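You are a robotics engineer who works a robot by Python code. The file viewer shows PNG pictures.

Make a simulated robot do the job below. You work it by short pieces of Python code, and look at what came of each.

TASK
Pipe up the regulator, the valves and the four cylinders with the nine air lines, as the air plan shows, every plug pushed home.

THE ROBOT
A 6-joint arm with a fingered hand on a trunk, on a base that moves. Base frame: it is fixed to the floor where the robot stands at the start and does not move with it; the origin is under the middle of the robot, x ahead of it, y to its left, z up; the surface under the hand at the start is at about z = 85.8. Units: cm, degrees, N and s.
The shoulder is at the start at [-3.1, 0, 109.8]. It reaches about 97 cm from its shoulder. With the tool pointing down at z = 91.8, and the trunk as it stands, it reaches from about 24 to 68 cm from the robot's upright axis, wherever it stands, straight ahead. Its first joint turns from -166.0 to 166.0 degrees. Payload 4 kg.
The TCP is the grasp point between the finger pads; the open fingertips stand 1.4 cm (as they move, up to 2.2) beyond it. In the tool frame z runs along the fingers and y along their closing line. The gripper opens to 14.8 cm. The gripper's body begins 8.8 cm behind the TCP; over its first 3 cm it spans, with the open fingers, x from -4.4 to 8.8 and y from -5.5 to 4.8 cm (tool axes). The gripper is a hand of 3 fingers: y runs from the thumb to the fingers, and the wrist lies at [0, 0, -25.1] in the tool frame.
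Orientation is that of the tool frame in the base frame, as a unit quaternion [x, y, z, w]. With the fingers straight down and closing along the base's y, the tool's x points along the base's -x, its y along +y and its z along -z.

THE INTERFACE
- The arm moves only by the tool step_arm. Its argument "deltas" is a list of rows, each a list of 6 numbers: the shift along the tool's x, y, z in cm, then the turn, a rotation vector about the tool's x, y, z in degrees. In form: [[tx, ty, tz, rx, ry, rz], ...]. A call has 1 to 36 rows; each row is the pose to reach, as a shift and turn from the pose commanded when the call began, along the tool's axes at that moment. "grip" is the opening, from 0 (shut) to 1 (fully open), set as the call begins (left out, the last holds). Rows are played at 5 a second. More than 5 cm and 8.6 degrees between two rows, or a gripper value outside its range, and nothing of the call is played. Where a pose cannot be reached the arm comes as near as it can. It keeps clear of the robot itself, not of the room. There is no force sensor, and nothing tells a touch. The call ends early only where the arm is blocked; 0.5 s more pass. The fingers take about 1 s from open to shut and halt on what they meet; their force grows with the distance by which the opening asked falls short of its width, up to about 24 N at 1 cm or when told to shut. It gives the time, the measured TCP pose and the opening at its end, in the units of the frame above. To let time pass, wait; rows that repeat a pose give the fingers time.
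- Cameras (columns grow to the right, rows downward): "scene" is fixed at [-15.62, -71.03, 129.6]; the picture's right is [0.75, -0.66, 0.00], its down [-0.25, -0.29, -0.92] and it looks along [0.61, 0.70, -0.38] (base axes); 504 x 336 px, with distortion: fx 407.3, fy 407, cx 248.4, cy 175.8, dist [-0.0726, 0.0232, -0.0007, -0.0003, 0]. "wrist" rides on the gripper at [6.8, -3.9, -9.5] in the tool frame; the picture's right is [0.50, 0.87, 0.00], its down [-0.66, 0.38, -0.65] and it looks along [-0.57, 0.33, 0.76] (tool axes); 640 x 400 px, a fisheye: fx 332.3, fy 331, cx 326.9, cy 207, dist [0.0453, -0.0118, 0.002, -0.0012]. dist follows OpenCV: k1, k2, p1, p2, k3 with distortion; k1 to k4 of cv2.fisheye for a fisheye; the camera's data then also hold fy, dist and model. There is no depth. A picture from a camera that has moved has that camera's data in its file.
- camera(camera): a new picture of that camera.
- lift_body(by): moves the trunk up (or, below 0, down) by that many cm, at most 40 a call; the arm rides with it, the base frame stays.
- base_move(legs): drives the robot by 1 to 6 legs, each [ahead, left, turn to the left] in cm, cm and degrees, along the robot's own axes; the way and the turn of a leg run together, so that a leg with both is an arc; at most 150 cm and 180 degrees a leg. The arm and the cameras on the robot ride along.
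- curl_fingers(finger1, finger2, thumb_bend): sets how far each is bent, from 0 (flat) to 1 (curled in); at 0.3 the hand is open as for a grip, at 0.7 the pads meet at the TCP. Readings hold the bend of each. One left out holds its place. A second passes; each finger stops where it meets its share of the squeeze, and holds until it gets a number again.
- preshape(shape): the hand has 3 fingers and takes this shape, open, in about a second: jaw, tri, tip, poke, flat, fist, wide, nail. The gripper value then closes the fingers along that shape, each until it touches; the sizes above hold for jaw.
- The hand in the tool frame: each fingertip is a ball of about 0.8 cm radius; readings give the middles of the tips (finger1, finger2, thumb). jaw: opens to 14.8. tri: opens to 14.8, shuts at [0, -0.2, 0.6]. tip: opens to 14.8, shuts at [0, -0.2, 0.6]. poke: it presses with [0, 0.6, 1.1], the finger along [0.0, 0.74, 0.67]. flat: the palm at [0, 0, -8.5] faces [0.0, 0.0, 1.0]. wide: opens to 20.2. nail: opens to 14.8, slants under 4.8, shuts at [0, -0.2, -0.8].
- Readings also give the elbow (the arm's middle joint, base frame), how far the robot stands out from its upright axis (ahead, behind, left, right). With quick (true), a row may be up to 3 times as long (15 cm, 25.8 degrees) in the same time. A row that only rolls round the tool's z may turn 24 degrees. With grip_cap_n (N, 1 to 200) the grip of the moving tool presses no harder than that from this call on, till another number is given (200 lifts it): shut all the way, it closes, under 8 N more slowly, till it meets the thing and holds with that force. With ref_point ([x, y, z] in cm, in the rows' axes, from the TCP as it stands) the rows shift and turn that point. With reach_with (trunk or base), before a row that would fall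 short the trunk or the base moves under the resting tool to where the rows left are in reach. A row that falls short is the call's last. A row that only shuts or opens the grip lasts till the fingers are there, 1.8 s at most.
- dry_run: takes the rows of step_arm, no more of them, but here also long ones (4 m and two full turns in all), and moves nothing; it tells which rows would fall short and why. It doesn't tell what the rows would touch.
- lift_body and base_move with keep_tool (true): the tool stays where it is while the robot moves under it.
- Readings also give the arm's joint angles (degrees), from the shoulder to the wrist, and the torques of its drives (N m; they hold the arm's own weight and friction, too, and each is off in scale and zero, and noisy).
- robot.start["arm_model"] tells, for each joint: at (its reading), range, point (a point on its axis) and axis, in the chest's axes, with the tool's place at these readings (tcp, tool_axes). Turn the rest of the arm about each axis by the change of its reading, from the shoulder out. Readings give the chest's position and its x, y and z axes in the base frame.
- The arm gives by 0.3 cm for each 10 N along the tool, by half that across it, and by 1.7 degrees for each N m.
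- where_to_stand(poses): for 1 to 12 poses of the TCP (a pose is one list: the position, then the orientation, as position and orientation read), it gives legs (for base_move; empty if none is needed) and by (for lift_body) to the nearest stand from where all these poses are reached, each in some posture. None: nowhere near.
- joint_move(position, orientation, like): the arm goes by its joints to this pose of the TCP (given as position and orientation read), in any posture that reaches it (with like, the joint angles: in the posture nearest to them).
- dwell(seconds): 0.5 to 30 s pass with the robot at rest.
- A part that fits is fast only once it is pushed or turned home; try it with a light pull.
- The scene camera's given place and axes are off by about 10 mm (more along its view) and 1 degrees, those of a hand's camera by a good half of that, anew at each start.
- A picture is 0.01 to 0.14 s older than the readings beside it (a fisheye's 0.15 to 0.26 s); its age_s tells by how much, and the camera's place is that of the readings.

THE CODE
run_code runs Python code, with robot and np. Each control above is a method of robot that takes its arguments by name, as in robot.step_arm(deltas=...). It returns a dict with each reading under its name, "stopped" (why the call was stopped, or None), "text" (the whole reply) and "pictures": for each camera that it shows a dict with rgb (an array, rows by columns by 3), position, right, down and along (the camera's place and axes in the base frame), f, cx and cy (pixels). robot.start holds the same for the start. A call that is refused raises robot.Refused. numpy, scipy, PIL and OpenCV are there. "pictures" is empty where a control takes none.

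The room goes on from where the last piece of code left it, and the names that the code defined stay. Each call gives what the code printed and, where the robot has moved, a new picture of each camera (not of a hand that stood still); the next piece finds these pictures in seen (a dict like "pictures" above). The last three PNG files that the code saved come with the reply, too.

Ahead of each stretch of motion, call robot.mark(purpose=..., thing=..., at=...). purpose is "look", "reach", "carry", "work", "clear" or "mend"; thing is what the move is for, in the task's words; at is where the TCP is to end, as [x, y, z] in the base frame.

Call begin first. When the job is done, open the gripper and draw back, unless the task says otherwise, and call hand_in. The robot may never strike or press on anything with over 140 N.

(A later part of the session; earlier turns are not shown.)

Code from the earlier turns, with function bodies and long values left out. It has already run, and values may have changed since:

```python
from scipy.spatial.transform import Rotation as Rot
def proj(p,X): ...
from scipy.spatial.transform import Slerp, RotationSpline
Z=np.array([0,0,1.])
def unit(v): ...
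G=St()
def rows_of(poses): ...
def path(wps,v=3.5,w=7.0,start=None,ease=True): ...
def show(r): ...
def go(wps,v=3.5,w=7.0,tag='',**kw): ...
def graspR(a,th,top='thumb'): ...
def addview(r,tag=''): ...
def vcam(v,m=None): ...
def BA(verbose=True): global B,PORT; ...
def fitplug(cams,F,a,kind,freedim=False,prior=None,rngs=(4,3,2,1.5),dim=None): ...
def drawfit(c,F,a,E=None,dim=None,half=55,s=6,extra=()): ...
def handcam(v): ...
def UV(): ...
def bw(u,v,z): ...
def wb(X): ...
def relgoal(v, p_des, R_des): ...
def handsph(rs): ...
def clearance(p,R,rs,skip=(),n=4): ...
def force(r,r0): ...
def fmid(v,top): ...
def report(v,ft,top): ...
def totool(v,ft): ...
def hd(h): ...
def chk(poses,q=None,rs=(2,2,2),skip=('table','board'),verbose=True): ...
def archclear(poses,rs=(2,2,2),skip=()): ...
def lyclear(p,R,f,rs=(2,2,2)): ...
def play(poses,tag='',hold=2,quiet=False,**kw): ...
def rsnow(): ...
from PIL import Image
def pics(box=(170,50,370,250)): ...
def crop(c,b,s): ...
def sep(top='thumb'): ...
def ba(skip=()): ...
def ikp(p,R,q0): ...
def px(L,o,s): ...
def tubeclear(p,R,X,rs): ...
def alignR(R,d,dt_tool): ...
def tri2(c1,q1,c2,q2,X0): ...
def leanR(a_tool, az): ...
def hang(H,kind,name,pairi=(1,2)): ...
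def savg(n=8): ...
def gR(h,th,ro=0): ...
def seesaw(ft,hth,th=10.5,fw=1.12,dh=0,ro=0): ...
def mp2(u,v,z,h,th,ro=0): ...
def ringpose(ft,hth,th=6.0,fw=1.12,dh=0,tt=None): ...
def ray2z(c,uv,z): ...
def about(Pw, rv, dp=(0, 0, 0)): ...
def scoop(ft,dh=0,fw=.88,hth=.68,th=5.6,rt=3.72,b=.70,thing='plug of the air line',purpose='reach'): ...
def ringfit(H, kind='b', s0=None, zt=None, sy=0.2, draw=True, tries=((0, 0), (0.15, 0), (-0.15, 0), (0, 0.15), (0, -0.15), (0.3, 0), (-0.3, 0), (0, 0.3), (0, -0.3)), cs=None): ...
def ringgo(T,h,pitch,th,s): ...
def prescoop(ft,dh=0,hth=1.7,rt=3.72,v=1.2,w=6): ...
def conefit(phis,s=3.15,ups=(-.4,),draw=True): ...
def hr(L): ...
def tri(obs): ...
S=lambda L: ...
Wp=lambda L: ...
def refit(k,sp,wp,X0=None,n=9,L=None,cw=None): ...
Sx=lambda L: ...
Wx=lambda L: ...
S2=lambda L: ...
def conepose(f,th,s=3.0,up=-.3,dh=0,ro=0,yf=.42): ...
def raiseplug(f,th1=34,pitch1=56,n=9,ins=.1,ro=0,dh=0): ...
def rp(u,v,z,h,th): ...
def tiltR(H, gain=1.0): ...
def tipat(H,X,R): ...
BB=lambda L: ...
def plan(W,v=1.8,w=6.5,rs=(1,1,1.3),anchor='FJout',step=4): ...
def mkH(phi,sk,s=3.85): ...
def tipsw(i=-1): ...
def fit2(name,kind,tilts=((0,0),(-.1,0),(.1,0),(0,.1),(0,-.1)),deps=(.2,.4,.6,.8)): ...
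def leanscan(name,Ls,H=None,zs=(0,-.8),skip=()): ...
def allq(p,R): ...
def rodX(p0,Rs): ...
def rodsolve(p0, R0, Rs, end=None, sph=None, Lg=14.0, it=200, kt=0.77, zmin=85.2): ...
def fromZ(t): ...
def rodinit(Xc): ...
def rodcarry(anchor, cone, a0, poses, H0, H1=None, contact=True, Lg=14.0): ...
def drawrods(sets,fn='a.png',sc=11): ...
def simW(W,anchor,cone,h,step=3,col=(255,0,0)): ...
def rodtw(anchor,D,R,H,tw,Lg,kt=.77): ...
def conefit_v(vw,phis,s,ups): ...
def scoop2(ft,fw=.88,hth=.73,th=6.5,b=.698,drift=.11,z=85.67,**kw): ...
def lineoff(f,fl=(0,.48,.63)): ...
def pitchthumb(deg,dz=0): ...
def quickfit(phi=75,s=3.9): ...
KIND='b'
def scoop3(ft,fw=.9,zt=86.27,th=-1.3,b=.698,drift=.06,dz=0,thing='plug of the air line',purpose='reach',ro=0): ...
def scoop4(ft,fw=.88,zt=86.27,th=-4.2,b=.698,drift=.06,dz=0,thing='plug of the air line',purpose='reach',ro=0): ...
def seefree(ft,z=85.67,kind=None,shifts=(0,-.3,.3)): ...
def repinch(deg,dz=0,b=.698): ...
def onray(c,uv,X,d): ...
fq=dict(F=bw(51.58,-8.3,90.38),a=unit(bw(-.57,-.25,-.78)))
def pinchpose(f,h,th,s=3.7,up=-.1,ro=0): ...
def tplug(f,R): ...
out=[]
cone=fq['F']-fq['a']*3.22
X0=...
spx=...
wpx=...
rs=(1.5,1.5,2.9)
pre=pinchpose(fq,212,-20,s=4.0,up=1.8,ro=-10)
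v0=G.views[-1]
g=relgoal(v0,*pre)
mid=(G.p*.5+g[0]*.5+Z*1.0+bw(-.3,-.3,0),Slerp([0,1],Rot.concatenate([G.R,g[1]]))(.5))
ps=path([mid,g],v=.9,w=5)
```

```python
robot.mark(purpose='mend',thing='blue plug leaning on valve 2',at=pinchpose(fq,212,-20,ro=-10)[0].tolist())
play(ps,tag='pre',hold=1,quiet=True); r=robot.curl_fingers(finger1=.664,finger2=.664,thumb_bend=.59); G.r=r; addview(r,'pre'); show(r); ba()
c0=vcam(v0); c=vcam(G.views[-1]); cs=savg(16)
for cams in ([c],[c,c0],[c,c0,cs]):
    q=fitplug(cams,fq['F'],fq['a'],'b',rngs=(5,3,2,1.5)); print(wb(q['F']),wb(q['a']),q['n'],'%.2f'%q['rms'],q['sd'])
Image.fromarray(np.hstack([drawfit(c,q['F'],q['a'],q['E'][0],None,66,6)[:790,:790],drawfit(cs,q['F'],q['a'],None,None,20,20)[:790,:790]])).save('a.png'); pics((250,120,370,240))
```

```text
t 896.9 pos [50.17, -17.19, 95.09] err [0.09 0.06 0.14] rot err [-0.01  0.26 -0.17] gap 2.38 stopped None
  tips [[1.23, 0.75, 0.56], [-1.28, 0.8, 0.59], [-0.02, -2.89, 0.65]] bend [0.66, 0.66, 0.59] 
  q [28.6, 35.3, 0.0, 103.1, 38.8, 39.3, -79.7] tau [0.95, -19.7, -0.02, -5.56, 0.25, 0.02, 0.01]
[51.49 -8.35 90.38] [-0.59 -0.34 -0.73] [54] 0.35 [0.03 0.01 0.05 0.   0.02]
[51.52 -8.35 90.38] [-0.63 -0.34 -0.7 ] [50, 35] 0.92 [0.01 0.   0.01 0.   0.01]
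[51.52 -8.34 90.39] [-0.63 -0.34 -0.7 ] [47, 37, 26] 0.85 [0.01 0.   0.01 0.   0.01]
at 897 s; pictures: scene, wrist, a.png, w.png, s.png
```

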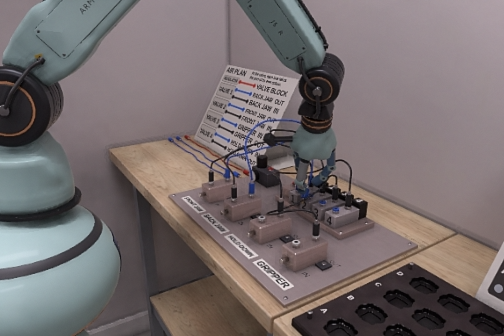

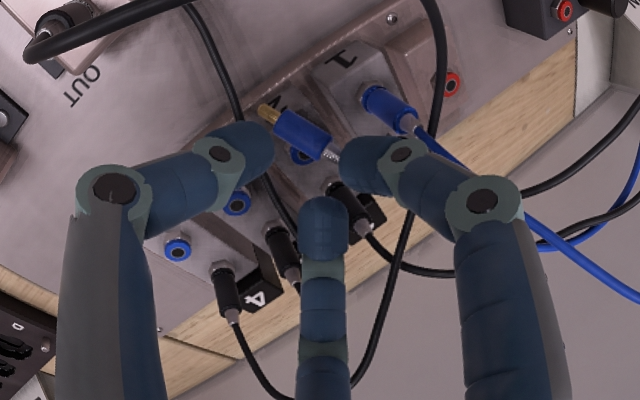

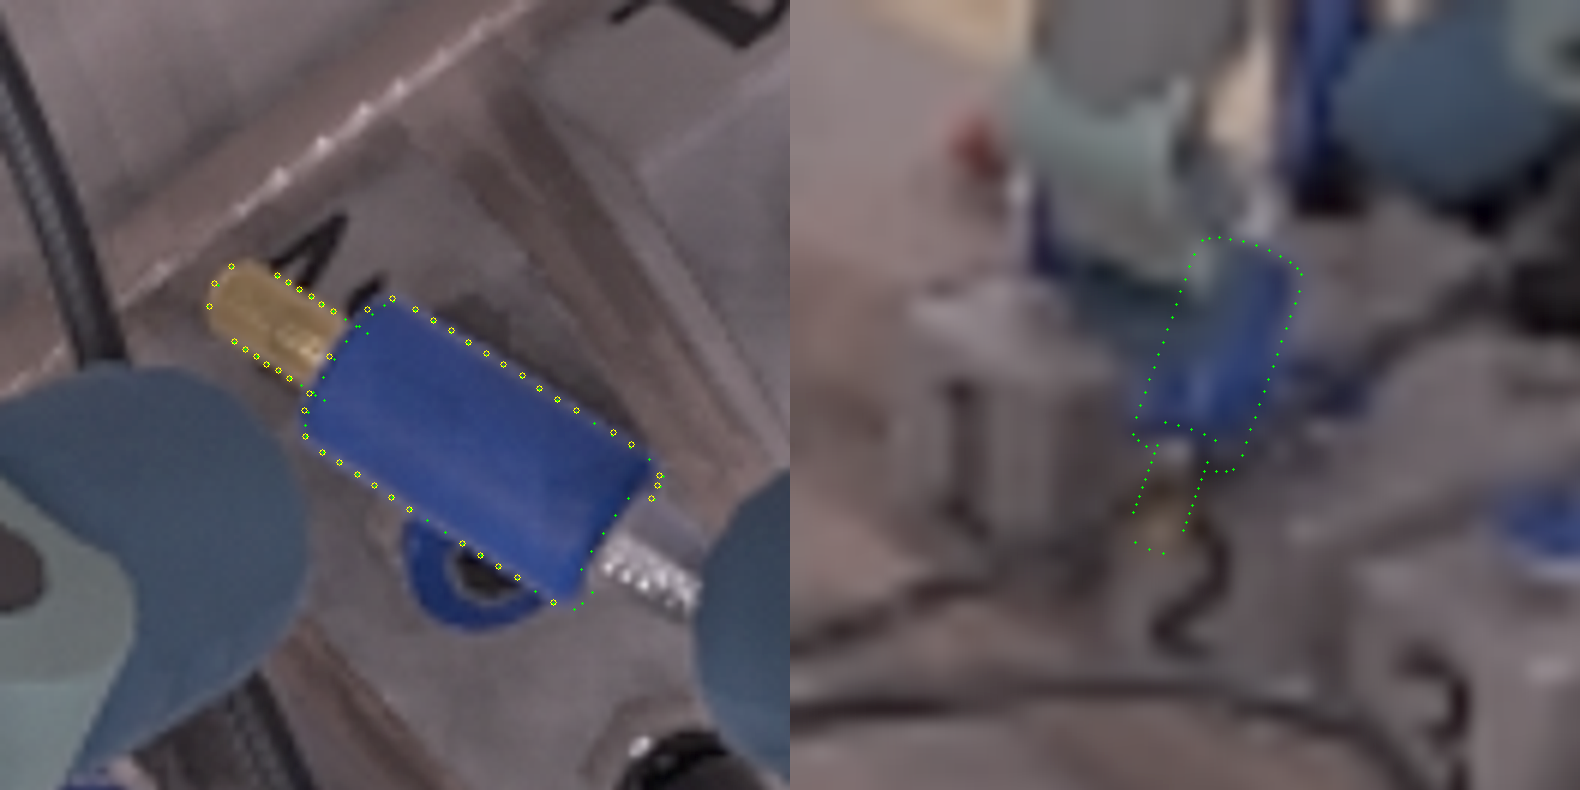

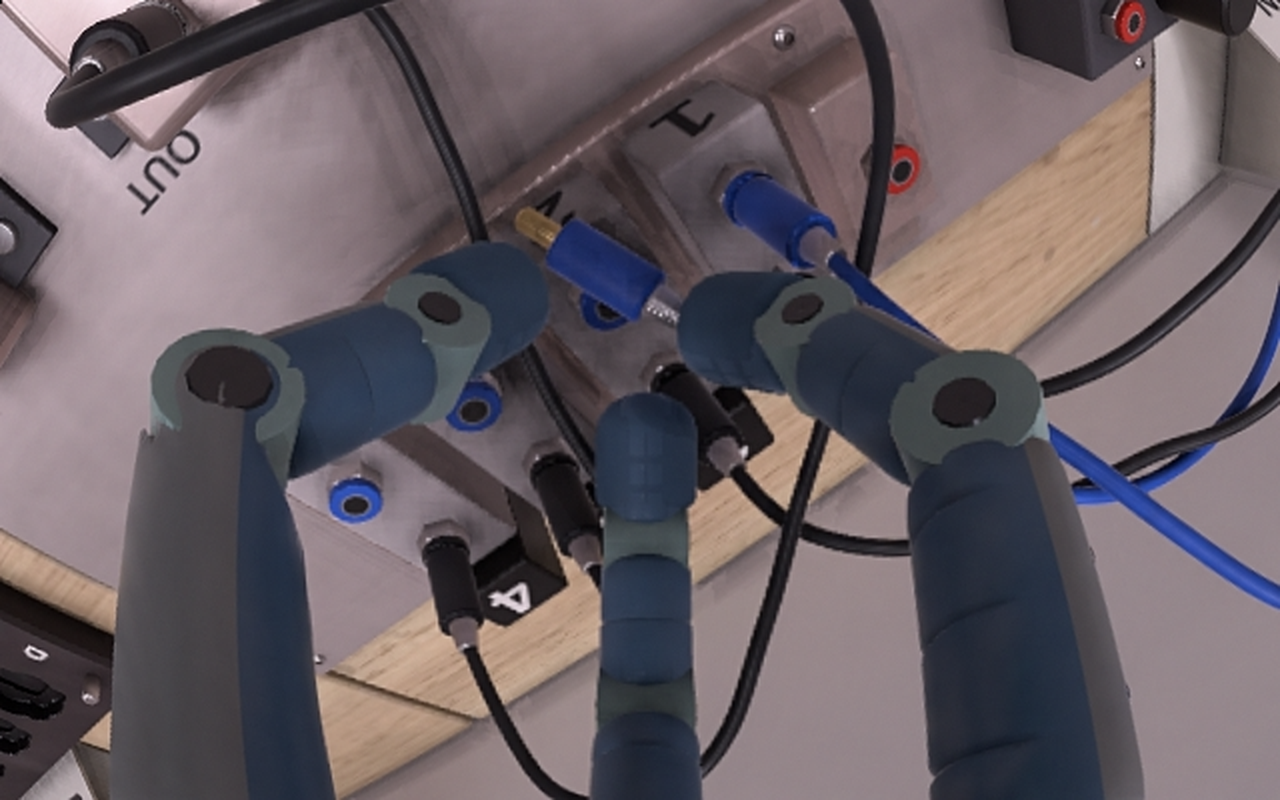

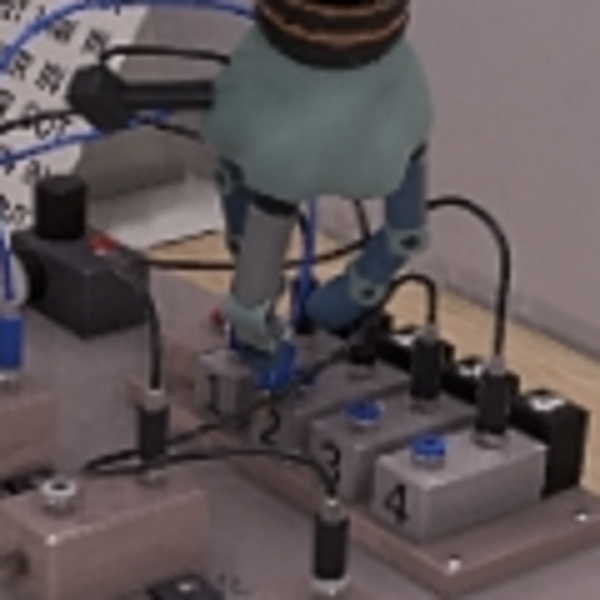

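```python
fq=fitplug([c],bw(51.5,-8.35,90.38),unit(bw(-.6,-.34,-.72)),'b',prior=lambda F,a:np.repeat((F-bw(51.52,-8.35,90.38))/.06,2),rngs=(3,2,1.5)); print(wb(fq['F']),wb(fq['a']),fq['n'],fq['rms'])
rs=rsnow()
for h,th,ro in ((212,-20,-10),(216,-22,-14),(220,-22,-12),(215,-25,-16),(222,-25,-16),(226,-25,-12)):
    p,R=pinchpose(fq,h,th,s=3.62,up=-.12,ro=ro); print(h,th,ro,'phi %.0f skew %.0f'%tplug(fq,R),clearance(p,R,rs,n=3),[a[:3] for a in archclear([(p,R)],rs,skip=('B2',))[:3]],lyclear(p,R,fq,rs))
```

```text
[51.5  -8.34 90.38] [-0.59 -0.34 -0.73] [54] 0.3483436432320954
212 -20 -10 phi 63 skew -6 [(-0.19, 'f1.2', 'P_v1b'), (-0.01, 'f2.1', 'P_v2k'), (1.19, 'th.2', 'c_v2b')] [(-0.4, 'f1.1', 'B1'), (0.1, 'f2.0', 'K3'), (0.2, 'f1.1', 'K4')] (-0.01, 'th.2')
216 -22 -14 phi 65 skew -6 [(-0.16, 'f2.1', 'P_v2k'), (0.04, 'f1.2', 'P_v1b'), (1.08, 'th.2', 'c_v2b')] [(-0.1, 'f1.1', 'B1'), (0.0, 'f2.0', 'K3'), (0.1, 'f2.1', 'K2')] (-0.1, 'th.2')
220 -22 -12 phi 64 skew -2 [(-0.36, 'f2.1', 'P_v2k'), (0.04, 'f1.2', 'P_v1b'), (0.95, 'th.2', 'c_v2b')] [(-0.1, 'f2.1', 'K2'), (-0.0, 'f1.1', 'B1'), (0.2, 'th.2', 'K3')] (-0.1, 'th.2')
215 -25 -16 phi 68 skew -8 [(-0.03, 'f2.1', 'P_v2k'), (0.15, 'f1.2', 'P_v1b'), (1.05, 'th.2', 'c_v2b')] [(-0.4, 'f2.0', 'K3'), (-0.0, 'f1.1', 'B1'), (0.2, 'f2.1', 'K2')] (-0.23, 'th.2')
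222 -25 -16 phi 67 skew -4 [(-0.38, 'f2.1', 'P_v2k'), (0.25, 'f1.2', 'P_v1b'), (0.87, 'th.2', 'c_v2b')] [(-0.1, 'f2.0', 'K3'), (-0.1, 'f2.1', 'K2'), (0.2, 'f1.1', 'B1')] (-0.23, 'th.2')
226 -25 -12 phi 66 skew 2 [(-0.56, 'f2.1', 'P_v2k'), (0.24, 'f1.2', 'P_v1b'), (0.69, 'th.2', 'c_v2b')] [(-0.3, 'f2.1', 'K2'), (-0.2, 'th.2', 'K3'), (0.3, 'f1.1', 'B1')] (-0.19, 'th.2')
at 897 s; pictures: none, as the robot has not moved
```

```python
rs=(1.45,1.5,3.45); PP=dict(h=213,th=-24,ro=-15,s=3.85)
p,R=pinchpose(fq,up=-.12,**PP); print('phi %.0f skew %.0f'%tplug(fq,R),clearance(p,R,rs,n=3),[a[:3] for a in archclear([(p,R)],rs,skip=('B2',))[:3]],lyclear(p,R,fq,rs))
r=robot.curl_fingers(thumb_bend=.56)
g=relgoal(G.views[-1],*pinchpose(fq,up=.35,**PP)); go([g],v=.5,w=2.5,tag='pre',hold=2); ba()
c=vcam(G.views[-1]); q=fitplug([c],fq['F'],fq['a'],'b',prior=lambda F,a:np.repeat((F-fq['F'])/.1,2),rngs=(5,3,2,1.5)); print(wb(q['F']),wb(q['a']),q['n'],'%.2f'%q['rms'])
lineoff(totool(G.views[-1],q)); Image.fromarray(drawfit(c,q['F'],q['a'],q['E'][0],None,70,6)).save('a.png'); pics((250,120,370,240))
```

```text
phi 67 skew -9 [(-0.09, 'f2.1', 'P_v2k'), (0.07, 'f1.2', 'P_v1b'), (1.26, 'th.2', 'V2')] [(-0.3, 'f1.1', 'B1'), (-0.2, 'f2.0', 'K3'), (0.2, 'f2.1', 'K2')] (0.05, 'th.2')
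t 899.3 pos [51.07, -16.37, 93.77] err [ 0.06  0.08 -0.02] rot err [ 0.1   0.24 -0.19] gap 2.83 stopped None
  tips [[1.23, 0.75, 0.56], [-1.28, 0.8, 0.59], [0.03, -3.37, 0.55]] bend [0.66, 0.66, 0.57] 
  q [30.1, 39.1, 0.0, 101.0, 47.2, 43.5, -87.3] tau [1.2, -20.86, -0.06, -5.02, 0.32, 0.1, 0.0]
[51.41 -8.35 90.41] [-0.65 -0.34 -0.68] [26] 0.47
closed f-line: s 3.83 up 0.43 side 0.19
at 899 s; pictures: scene, wrist, a.png, w.png, s.png
```

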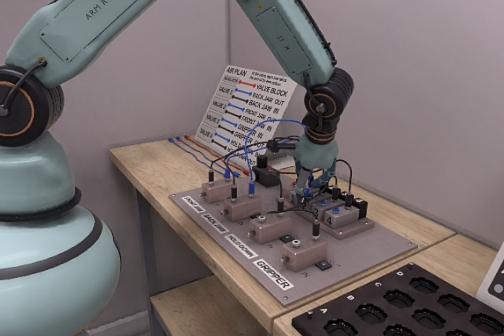

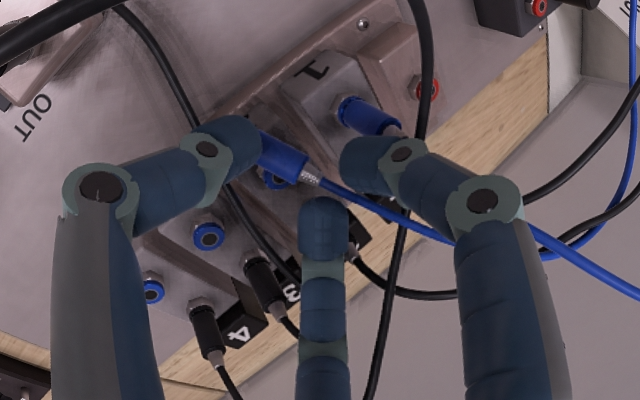

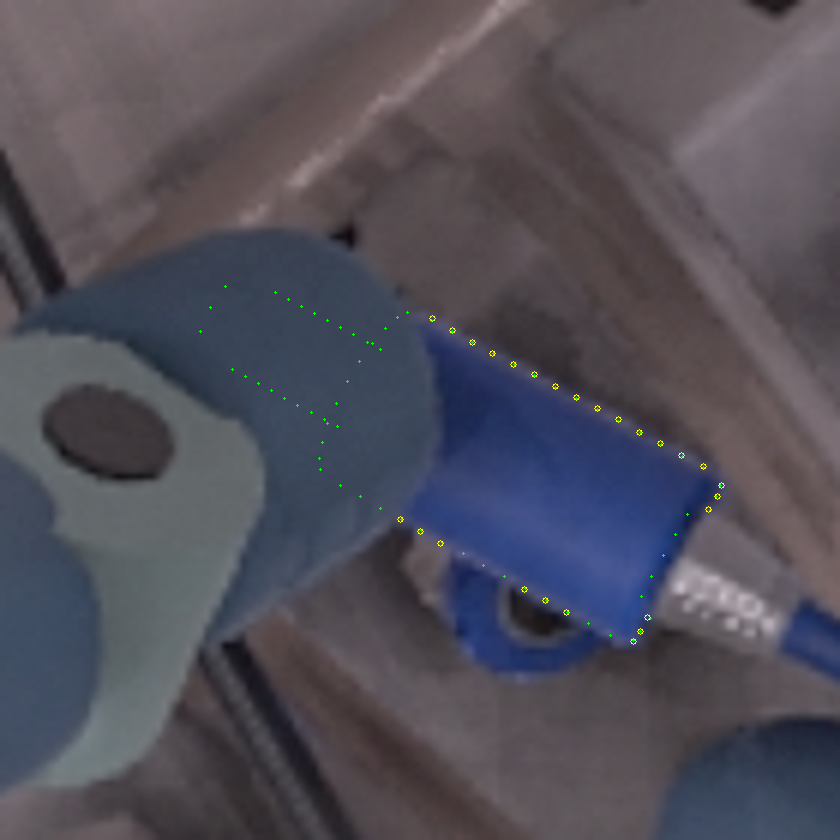

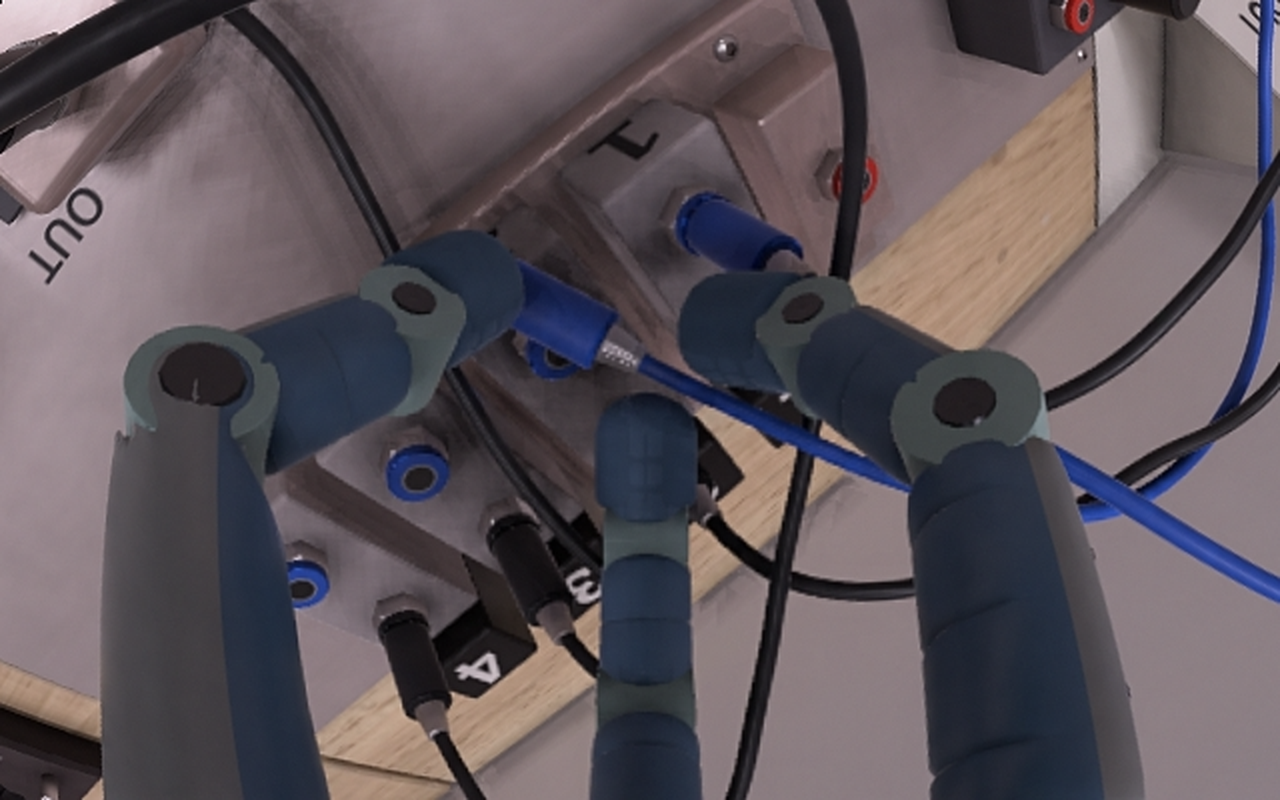

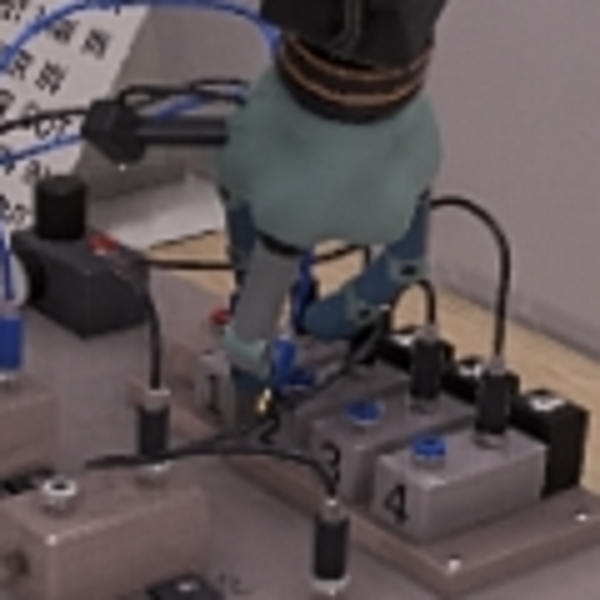

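```python
r=robot.curl_fingers(thumb_bend=.51); G.r=r; addview(r,'pre'); c=vcam(G.views[-1]); cs=savg(16)
q=fitplug([c],q['F'],q['a'],'b',prior=lambda F,a:np.repeat((F-fq['F'])/.1,2),rngs=(5,3,2,1.5)); print(wb(q['F']),wb(q['a']),q['n'],'%.2f'%q['rms'])
s,up,sd=lineoff(totool(G.views[-1],q)); Image.fromarray(drawfit(c,q['F'],q['a'],q['E'][0],None,70,6)).save('a.png')
p,R=pinchpose(q,up=-.12,**PP); rs=rsnow(); print('phi %.0f skew %.0f'%tplug(q,R),clearance(p,R,rs,n=3),lyclear(p,R,q,rs))
```

```text
[51.49 -8.41 90.39] [-0.62 -0.34 -0.7 ] [48] 0.48
closed f-line: s 3.85 up 0.43 side 0.15
phi 70 skew -8 [(-0.15, 'f2.2', 'P_v2k'), (0.08, 'f1.2', 'P_v1b'), (1.15, 'f2.1', 'P_v3k')] (0.12, 'f1.2')
at 900 s; pictures: scene, wrist, a.png
```

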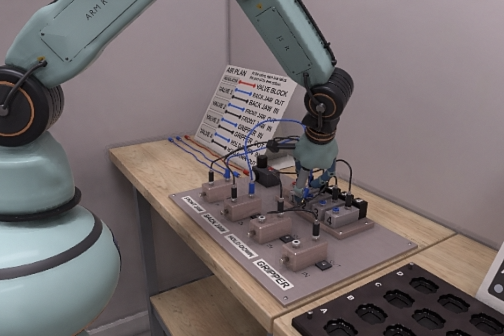

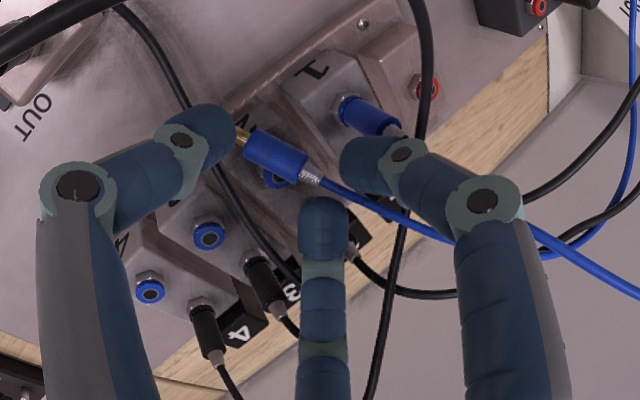

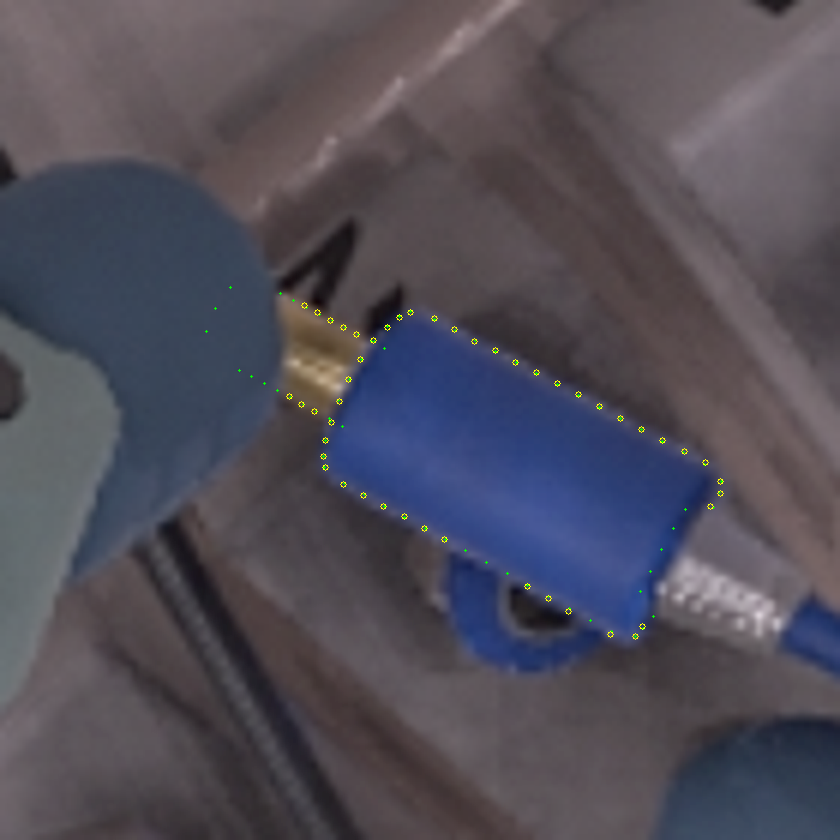

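```python
PP['s']=3.75
g=relgoal(G.views[-1],*pinchpose(q,up=-.12,**PP)); go([g],v=.35,w=2.5,tag='pre',hold=2); print(force(G.r,G.views[-2]['r']))
c=vcam(G.views[-1]); q2=fitplug([c],q['F'],q['a'],'b',prior=lambda F,a:np.repeat((F-q['F'])/.1,2),rngs=(5,3,2,1.5)); print(wb(q2['F']),wb(q2['a']),q2['n'],'%.2f'%q2['rms'])
s,up,sd=lineoff(totool(G.views[-1],q2)); Image.fromarray(drawfit(c,q2['F'],q2['a'],q2['E'][0],None,70,6)).save('b.png')
if -.22<up<-.02 and abs(sd)<.3:
    r=robot.curl_fingers(finger1=.702,finger2=.702); G.r=r; addview(r,'scoop'); show(r); print(sep()); f=conefit((60,70),3.7,(-.1,))
```

```text
t 901.3 pos [51.31, -16.28, 93.46] err [-0.02  0.07  0.14] rot err [ 0.25  0.16 -0.2 ] gap 3.76 stopped None
  tips [[1.23, 0.75, 0.56], [-1.28, 0.8, 0.59], [-0.02, -4.27, 0.61]] bend [0.66, 0.66, 0.51] 
  q [29.9, 39.7, 0.0, 100.5, 47.3, 43.3, -87.3] tau [0.85, -20.44, -0.08, -4.89, 0.37, 0.07, 0.04]
[-0.52 -0.09  0.67]
[51.44 -8.39 90.35] [-0.67 -0.35 -0.65] [41] 0.48
closed f-line: s 3.85 up 0.22 side 0.10
at 901 s; pictures: scene, wrist, b.png
```

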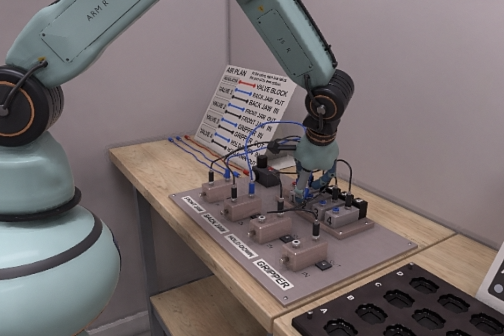

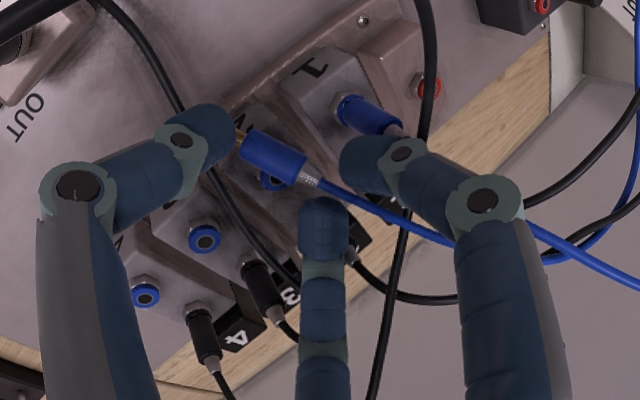

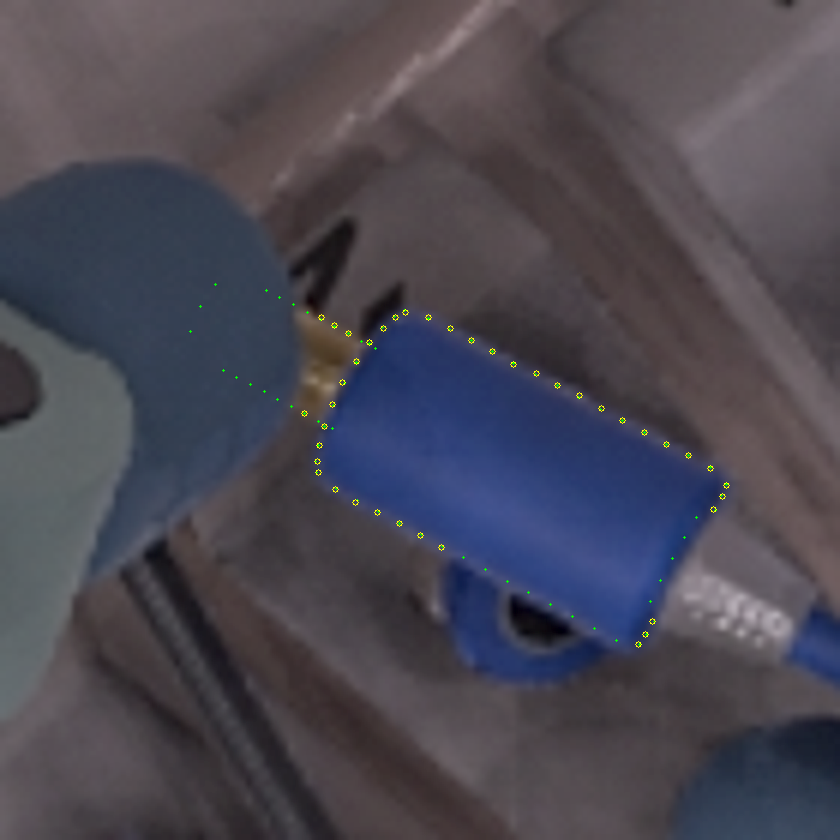

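```python
at=totool(G.views[-1],q2)['a']; u_=unit([0,-at[2],at[1]]); d=-u_*.40+at*.15
go([(G.p+G.R.apply(d),G.R)],v=.35,tag='pre',hold=1); print(force(G.r,G.views[-2]['r']))
c=vcam(G.views[-1]); q3=fitplug([c],q2['F'],q2['a'],'b',prior=lambda F,a:np.repeat((F-q2['F'])/.1,2),rngs=(5,3,2,1.5)); print(wb(q3['F']),wb(q3['a']),q3['n'],'%.2f'%q3['rms'])
s,up,sd=lineoff(totool(G.views[-1],q3)); Image.fromarray(drawfit(c,q3['F'],q3['a'],q3['E'][0],None,70,6)).save('b.png')
if -.25<up<0 and abs(sd)<.3:
    r=robot.curl_fingers(finger1=.702,finger2=.702); G.r=r; addview(r,'scoop'); show(r); print(sep()); f=conefit((65,75),3.7,(-.1,))
```

```text
t 902.4 pos [51.29, -16.29, 93.11] err [-0.14 -0.08  0.18] rot err [ 0.35  0.07 -0.11] gap 3.78 stopped None
  tips [[1.23, 0.75, 0.56], [-1.36, 0.67, 0.52], [-0.02, -4.27, 0.61]] bend [0.66, 0.67, 0.51] 
  q [29.7, 40.2, 0.0, 100.4, 47.9, 42.9, -87.7] tau [0.22, -18.83, -0.08, -4.62, 0.24, 0.1, 0.08]
[-0.16 -0.88  2.41]
[51.46 -8.42 90.36] [-0.63 -0.36 -0.69] [43] 0.44
closed f-line: s 3.63 up -0.29 side -0.07
at 902 s; pictures: scene, wrist, b.png
```

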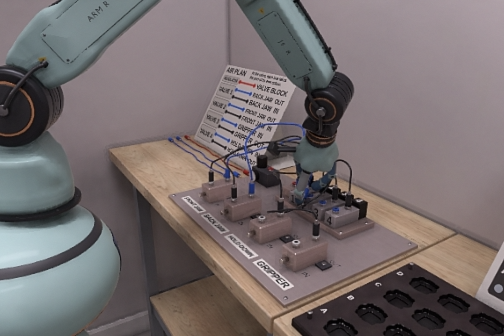

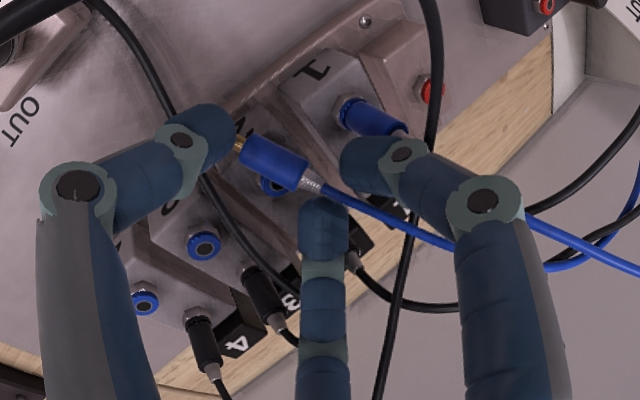

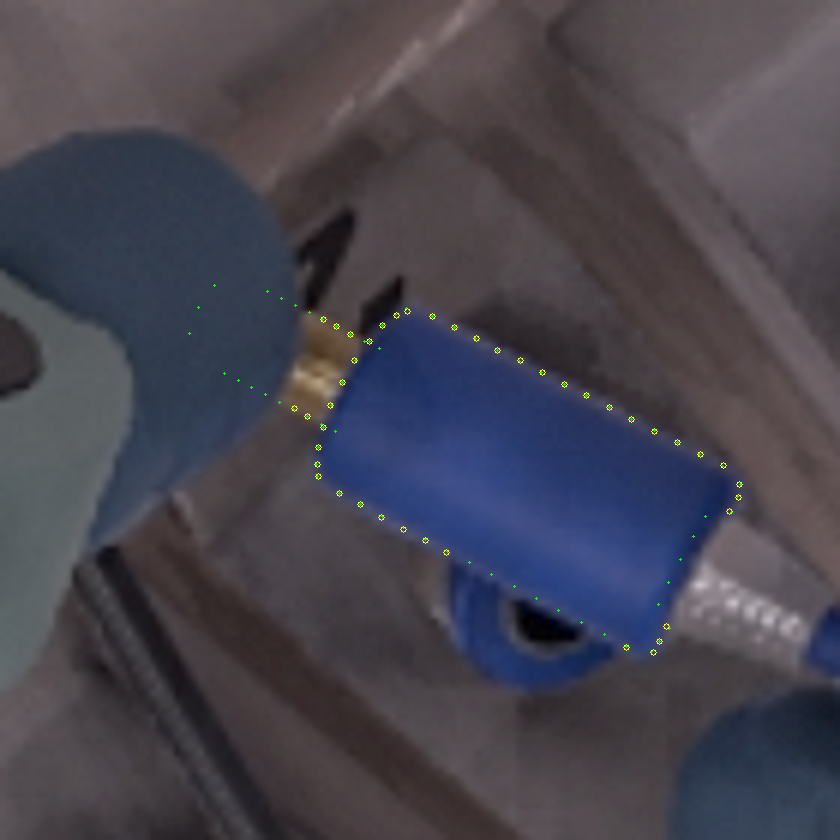

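```python
cams=[vcam(G.views[i]) for i in (-1,-2,-3)]
for cc in (cams,cams+[vcam(G.views[-5])],cams+[savg(16)]):
    q4=fitplug(cc,q3['F'],q3['a'],'b',rngs=(2,1.5)); print(wb(q4['F']),wb(q4['a']),q4['n'],'%.2f'%q4['rms']); lineoff(totool(G.views[-1],q4))
# tube pixel at the finger line
ch=handcam(G.views[-1]); print('closed f-line px',proj(ch,np.array([0,.48,.63])))
Image.fromarray(crop(ch,(290,160,370,220),14)).save('a.png')
```

```text
[51.46 -8.41 90.36] [-0.65 -0.36 -0.67] [43, 40, 46] 0.85
closed f-line: s 3.64 up -0.20 side -0.00
[51.48 -8.4  90.33] [-0.64 -0.36 -0.68] [43, 40, 46, 41] 0.92
closed f-line: s 3.63 up -0.20 side -0.01
[51.44 -8.41 90.38] [-0.66 -0.36 -0.67] [43, 40, 45, 16] 0.78
closed f-line: s 3.63 up -0.21 side -0.00
closed f-line px [333.63 190.24]
at 902 s; pictures: a.png
```

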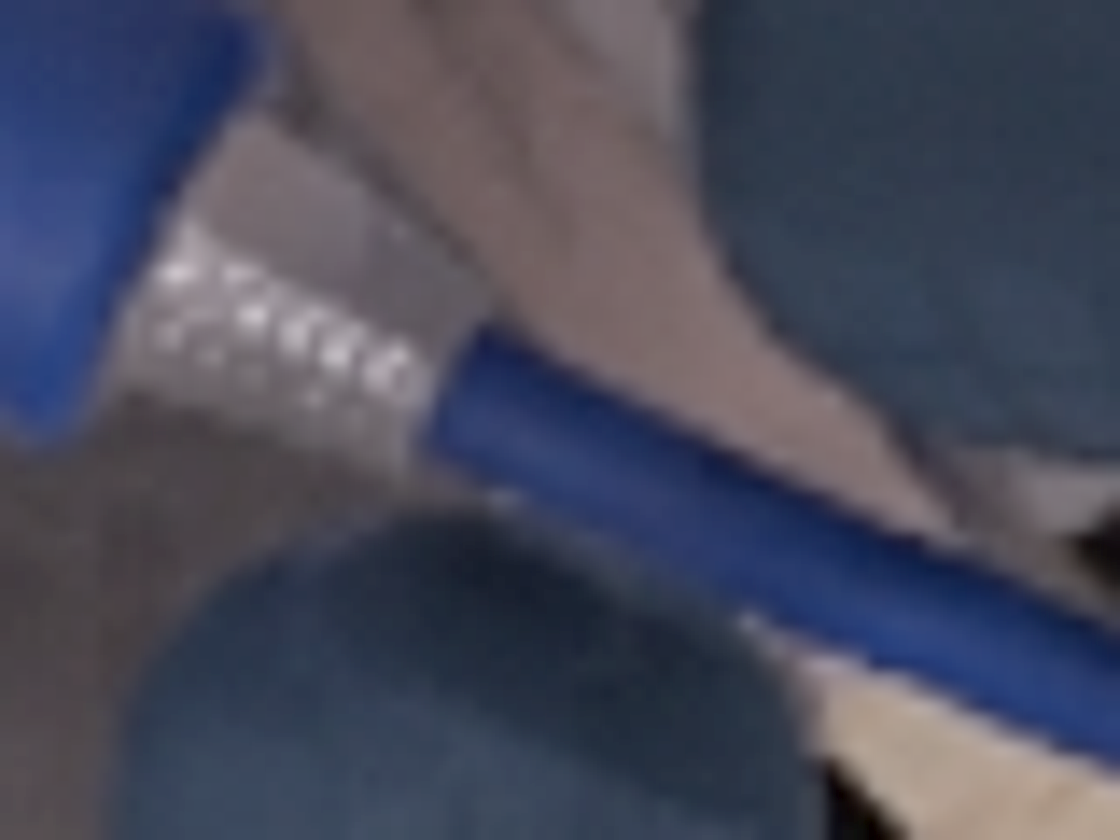

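```python
r=robot.curl_fingers(finger1=.699,finger2=.699); G.r=r; addview(r,'scoop'); show(r); print(sep())
def heldfit(f0,cams=None):
    vw=G.views[-1]; ch=handcam(vw); mid=fmid(vw,'thumb'); best=None
    for da in ((0,0),(.1,0),(-.1,0),(0,.1),(0,-.1)):
        a=unit(Rot.from_rotvec([da[0],0,0]).apply(f0['a'])+[da[1],0,0]); s=(f0['F']-mid)@f0['a']; F=f0['F']+(a-f0['a'])*s
        f=fitplug([ch],F,a,KIND,prior=lambda F,a:np.repeat(((F-a*((F-mid)@a))[0]-mid[0]-.02)/.06,4),rngs=(4,3,2,1.5)); sc=f['n'][0]**1.3/(.5+f['rms'])
        if best is None or sc>best[0]: best=(sc,f)
    f=best[1]; print(report(vw,f,'thumb')); Image.fromarray(drawfit(ch,f['F'],f['a'],f['E'][0],None,60,7)).save('a.png'); return f
f=heldfit(totool(G.views[-2],q4))
```

```text
t 903.3 pos [51.4, -16.05, 92.94] err [-0.03  0.16  0.01] rot err [ 0.41  0.19 -0.17] gap 3.45 stopped None
  tips [[0.85, 0.52, 0.64], [-0.82, 0.43, 0.68], [-0.02, -4.27, 0.61]] bend [0.68, 0.69, 0.51] 
  q [29.6, 40.3, 0.0, 100.4, 47.7, 42.9, -87.6] tau [0.74, -20.69, -0.13, -5.01, 0.19, 0.15, 0.07]
1.67
phi 73.8 skew -2.9 | along -3.70 up -0.32 side 0.06 n [42] rms 0.48
at 903 s; pictures: scene, wrist, a.png
```

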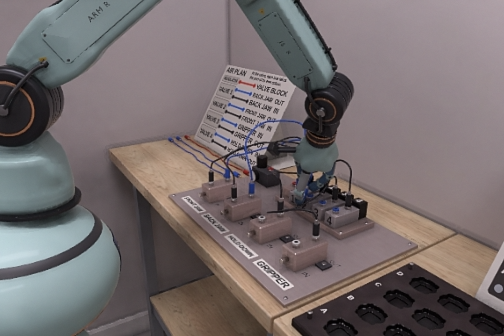

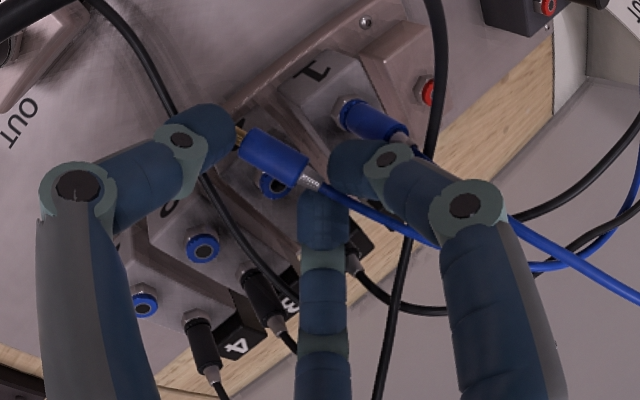

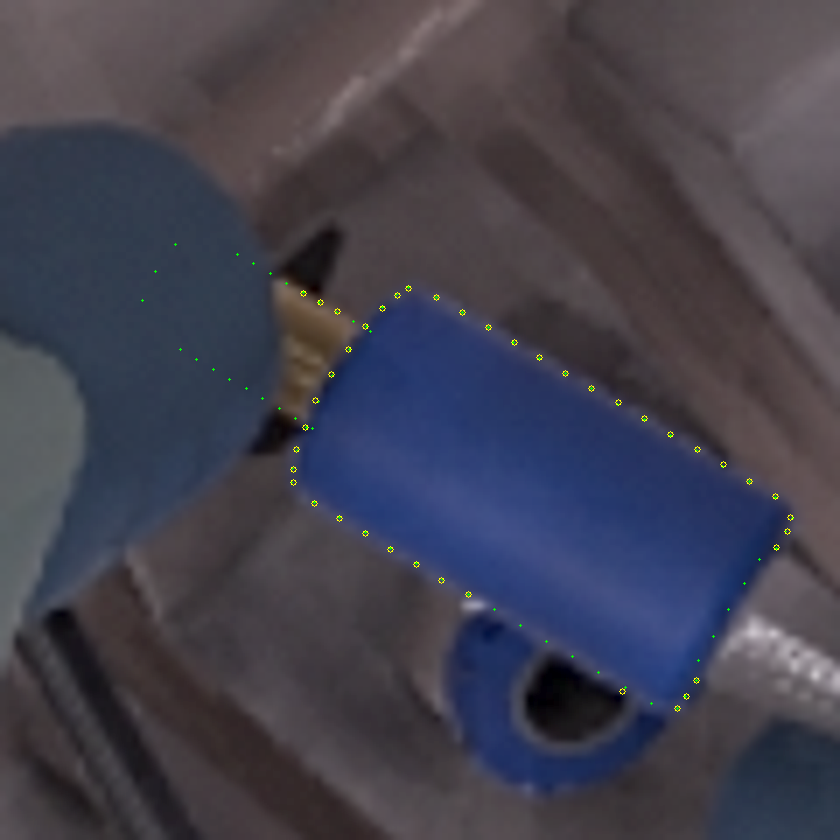

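```python
at=f['a']; u_=unit([0,-at[2],at[1]])
robot.curl_fingers(finger1=.675,finger2=.675)
go([(G.p+G.R.apply(u_*.24),G.R)],v=.35,tag='pre',hold=1,quiet=True)
qq=dict(F=q4['F'],a=q4['a']); lineoff(totool(G.views[-1],qq))
c=vcam(G.views[-1]); q3=fitplug([c],q4['F'],q4['a'],'b',prior=lambda F,a:np.repeat((F-q4['F'])/.1,2),rngs=(5,3,2,1.5)); print(wb(q3['F']),wb(q3['a']),q3['n'],'%.2f'%q3['rms']); s,up,sd=lineoff(totool(G.views[-1],q3))
if -.25<up<0:
    r=robot.curl_fingers(finger1=.701,finger2=.701); G.r=r; addview(r,'scoop'); show(r); print(sep()); f=heldfit(totool(G.views[-2],q3))
```

```text
closed f-line: s 3.57 up -0.13 side 0.03
[51.46 -8.66 90.45] [-0.56 -0.41 -0.72] [20] 0.71
closed f-line: s 3.58 up -0.48 side -0.18
at 906 s; pictures: scene, wrist
```

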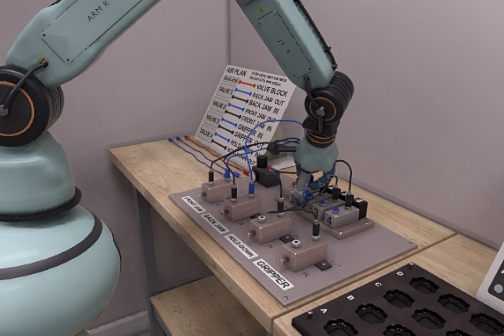

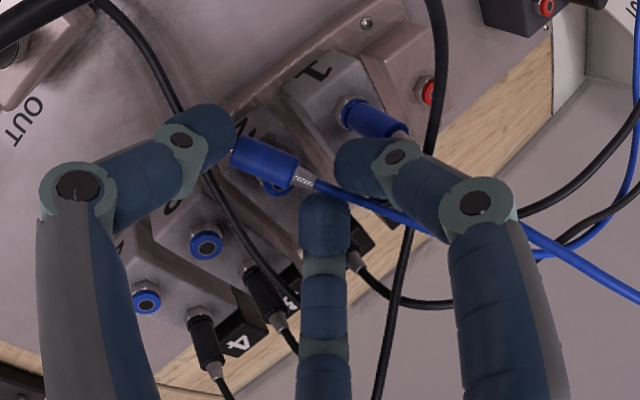

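```python
addview(G.r,'pre'); c=vcam(G.views[-1]); cs=savg(16); res=[]
for ds in (0,.3,.6):
    for dv in (0,-.3):
        q=fitplug([c],q4['F']+q4['a']*ds+bw(0,dv,0),unit(q4['a']+bw(0,dv/4,0)),'b',rngs=(5,3,2,1.5)); res.append((q['n'][0]**1.3/(.5+q['rms']),q))
res.sort(key=lambda x:-x[0])
for sc,q in res[:3]: print(wb(q['F']),wb(q['a']),q['n'],'%.2f'%q['rms']); lineoff(totool(G.views[-1],q))
q3=fitplug([c,cs],res[0][1]['F'],res[0][1]['a'],'b',rngs=(3,2,1.5)); print(wb(q3['F']),wb(q3['a']),q3['n'],'%.2f'%q3['rms']); lineoff(totool(G.views[-1],q3))
Image.fromarray(np.hstack([drawfit(c,q3['F'],q3['a'],q3['E'][0],None,66,6)[:790,:790],drawfit(cs,q3['F'],q3['a'],q3['E'][1],None,20,20)[:790,:790]])).save('a.png')
```

```text
[51.1  -8.77 90.34] [-0.69 -0.42 -0.58] [38] 0.37
closed f-line: s 3.97 up 0.00 side 0.05
[51.1  -8.77 90.34] [-0.69 -0.42 -0.58] [37] 0.37
closed f-line: s 3.97 up 0.00 side 0.05
[51.1  -8.76 90.34] [-0.69 -0.42 -0.59] [37] 0.38
closed f-line: s 3.97 up -0.01 side 0.05
[51.17 -8.77 90.24] [-0.68 -0.42 -0.6 ] [37, 20] 0.39
closed f-line: s 3.99 up 0.02 side 0.05
at 906 s; pictures: a.png
```

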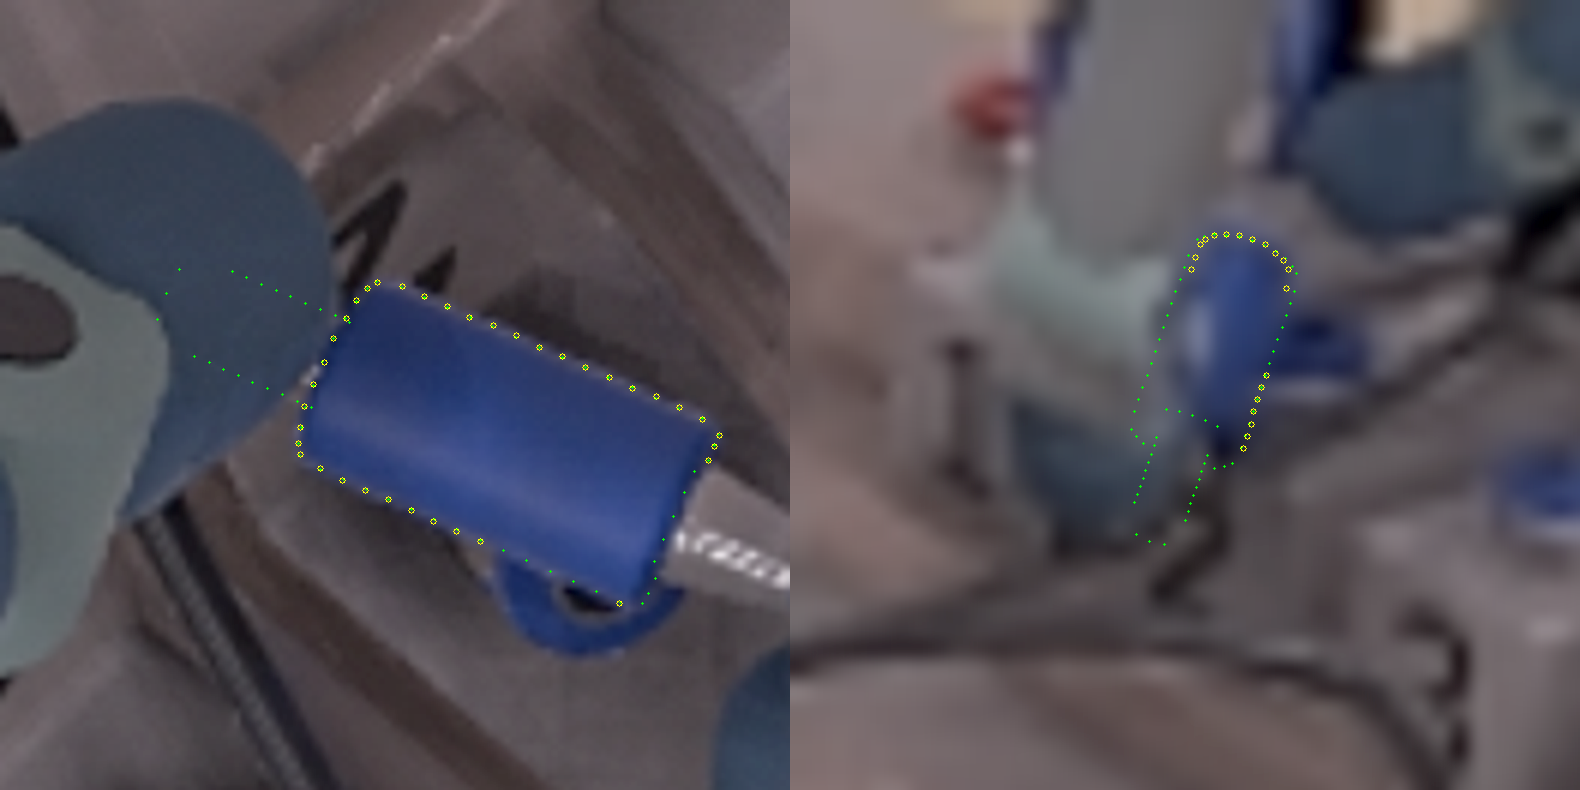

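```python
at=totool(G.views[-1],q3)['a']; u_=unit([0,-at[2],at[1]])
g=(G.p+G.R.apply(-u_*.14+at*.25),G.R); robot.step_arm(deltas=rows_of([g,g])); G.p=g[0]
r=robot.curl_fingers(finger1=.701,finger2=.701); G.r=r; addview(r,'scoop'); show(r); print(sep()); f=heldfit(totool(G.views[-1],q3))
```

```text
t 907.4 pos [51.15, -16.2, 92.79] err [-0.04  0.13 -0.05] rot err [ 0.41  0.19 -0.17] gap 3.35 stopped None
  tips [[0.85, 0.4, 0.77], [-0.92, 0.44, 0.71], [-0.02, -4.27, 0.61]] bend [0.69, 0.69, 0.51] 
  q [29.9, 40.2, 0.0, 100.8, 47.9, 42.7, -88.2] tau [0.9, -20.54, 0.09, -4.79, 0.24, 0.15, 0.07]
1.77
phi 71.0 skew 0.0 | along -3.82 up -0.45 side 0.04 n [19] rms 0.58
at 908 s; pictures: scene, wrist, a.png
```

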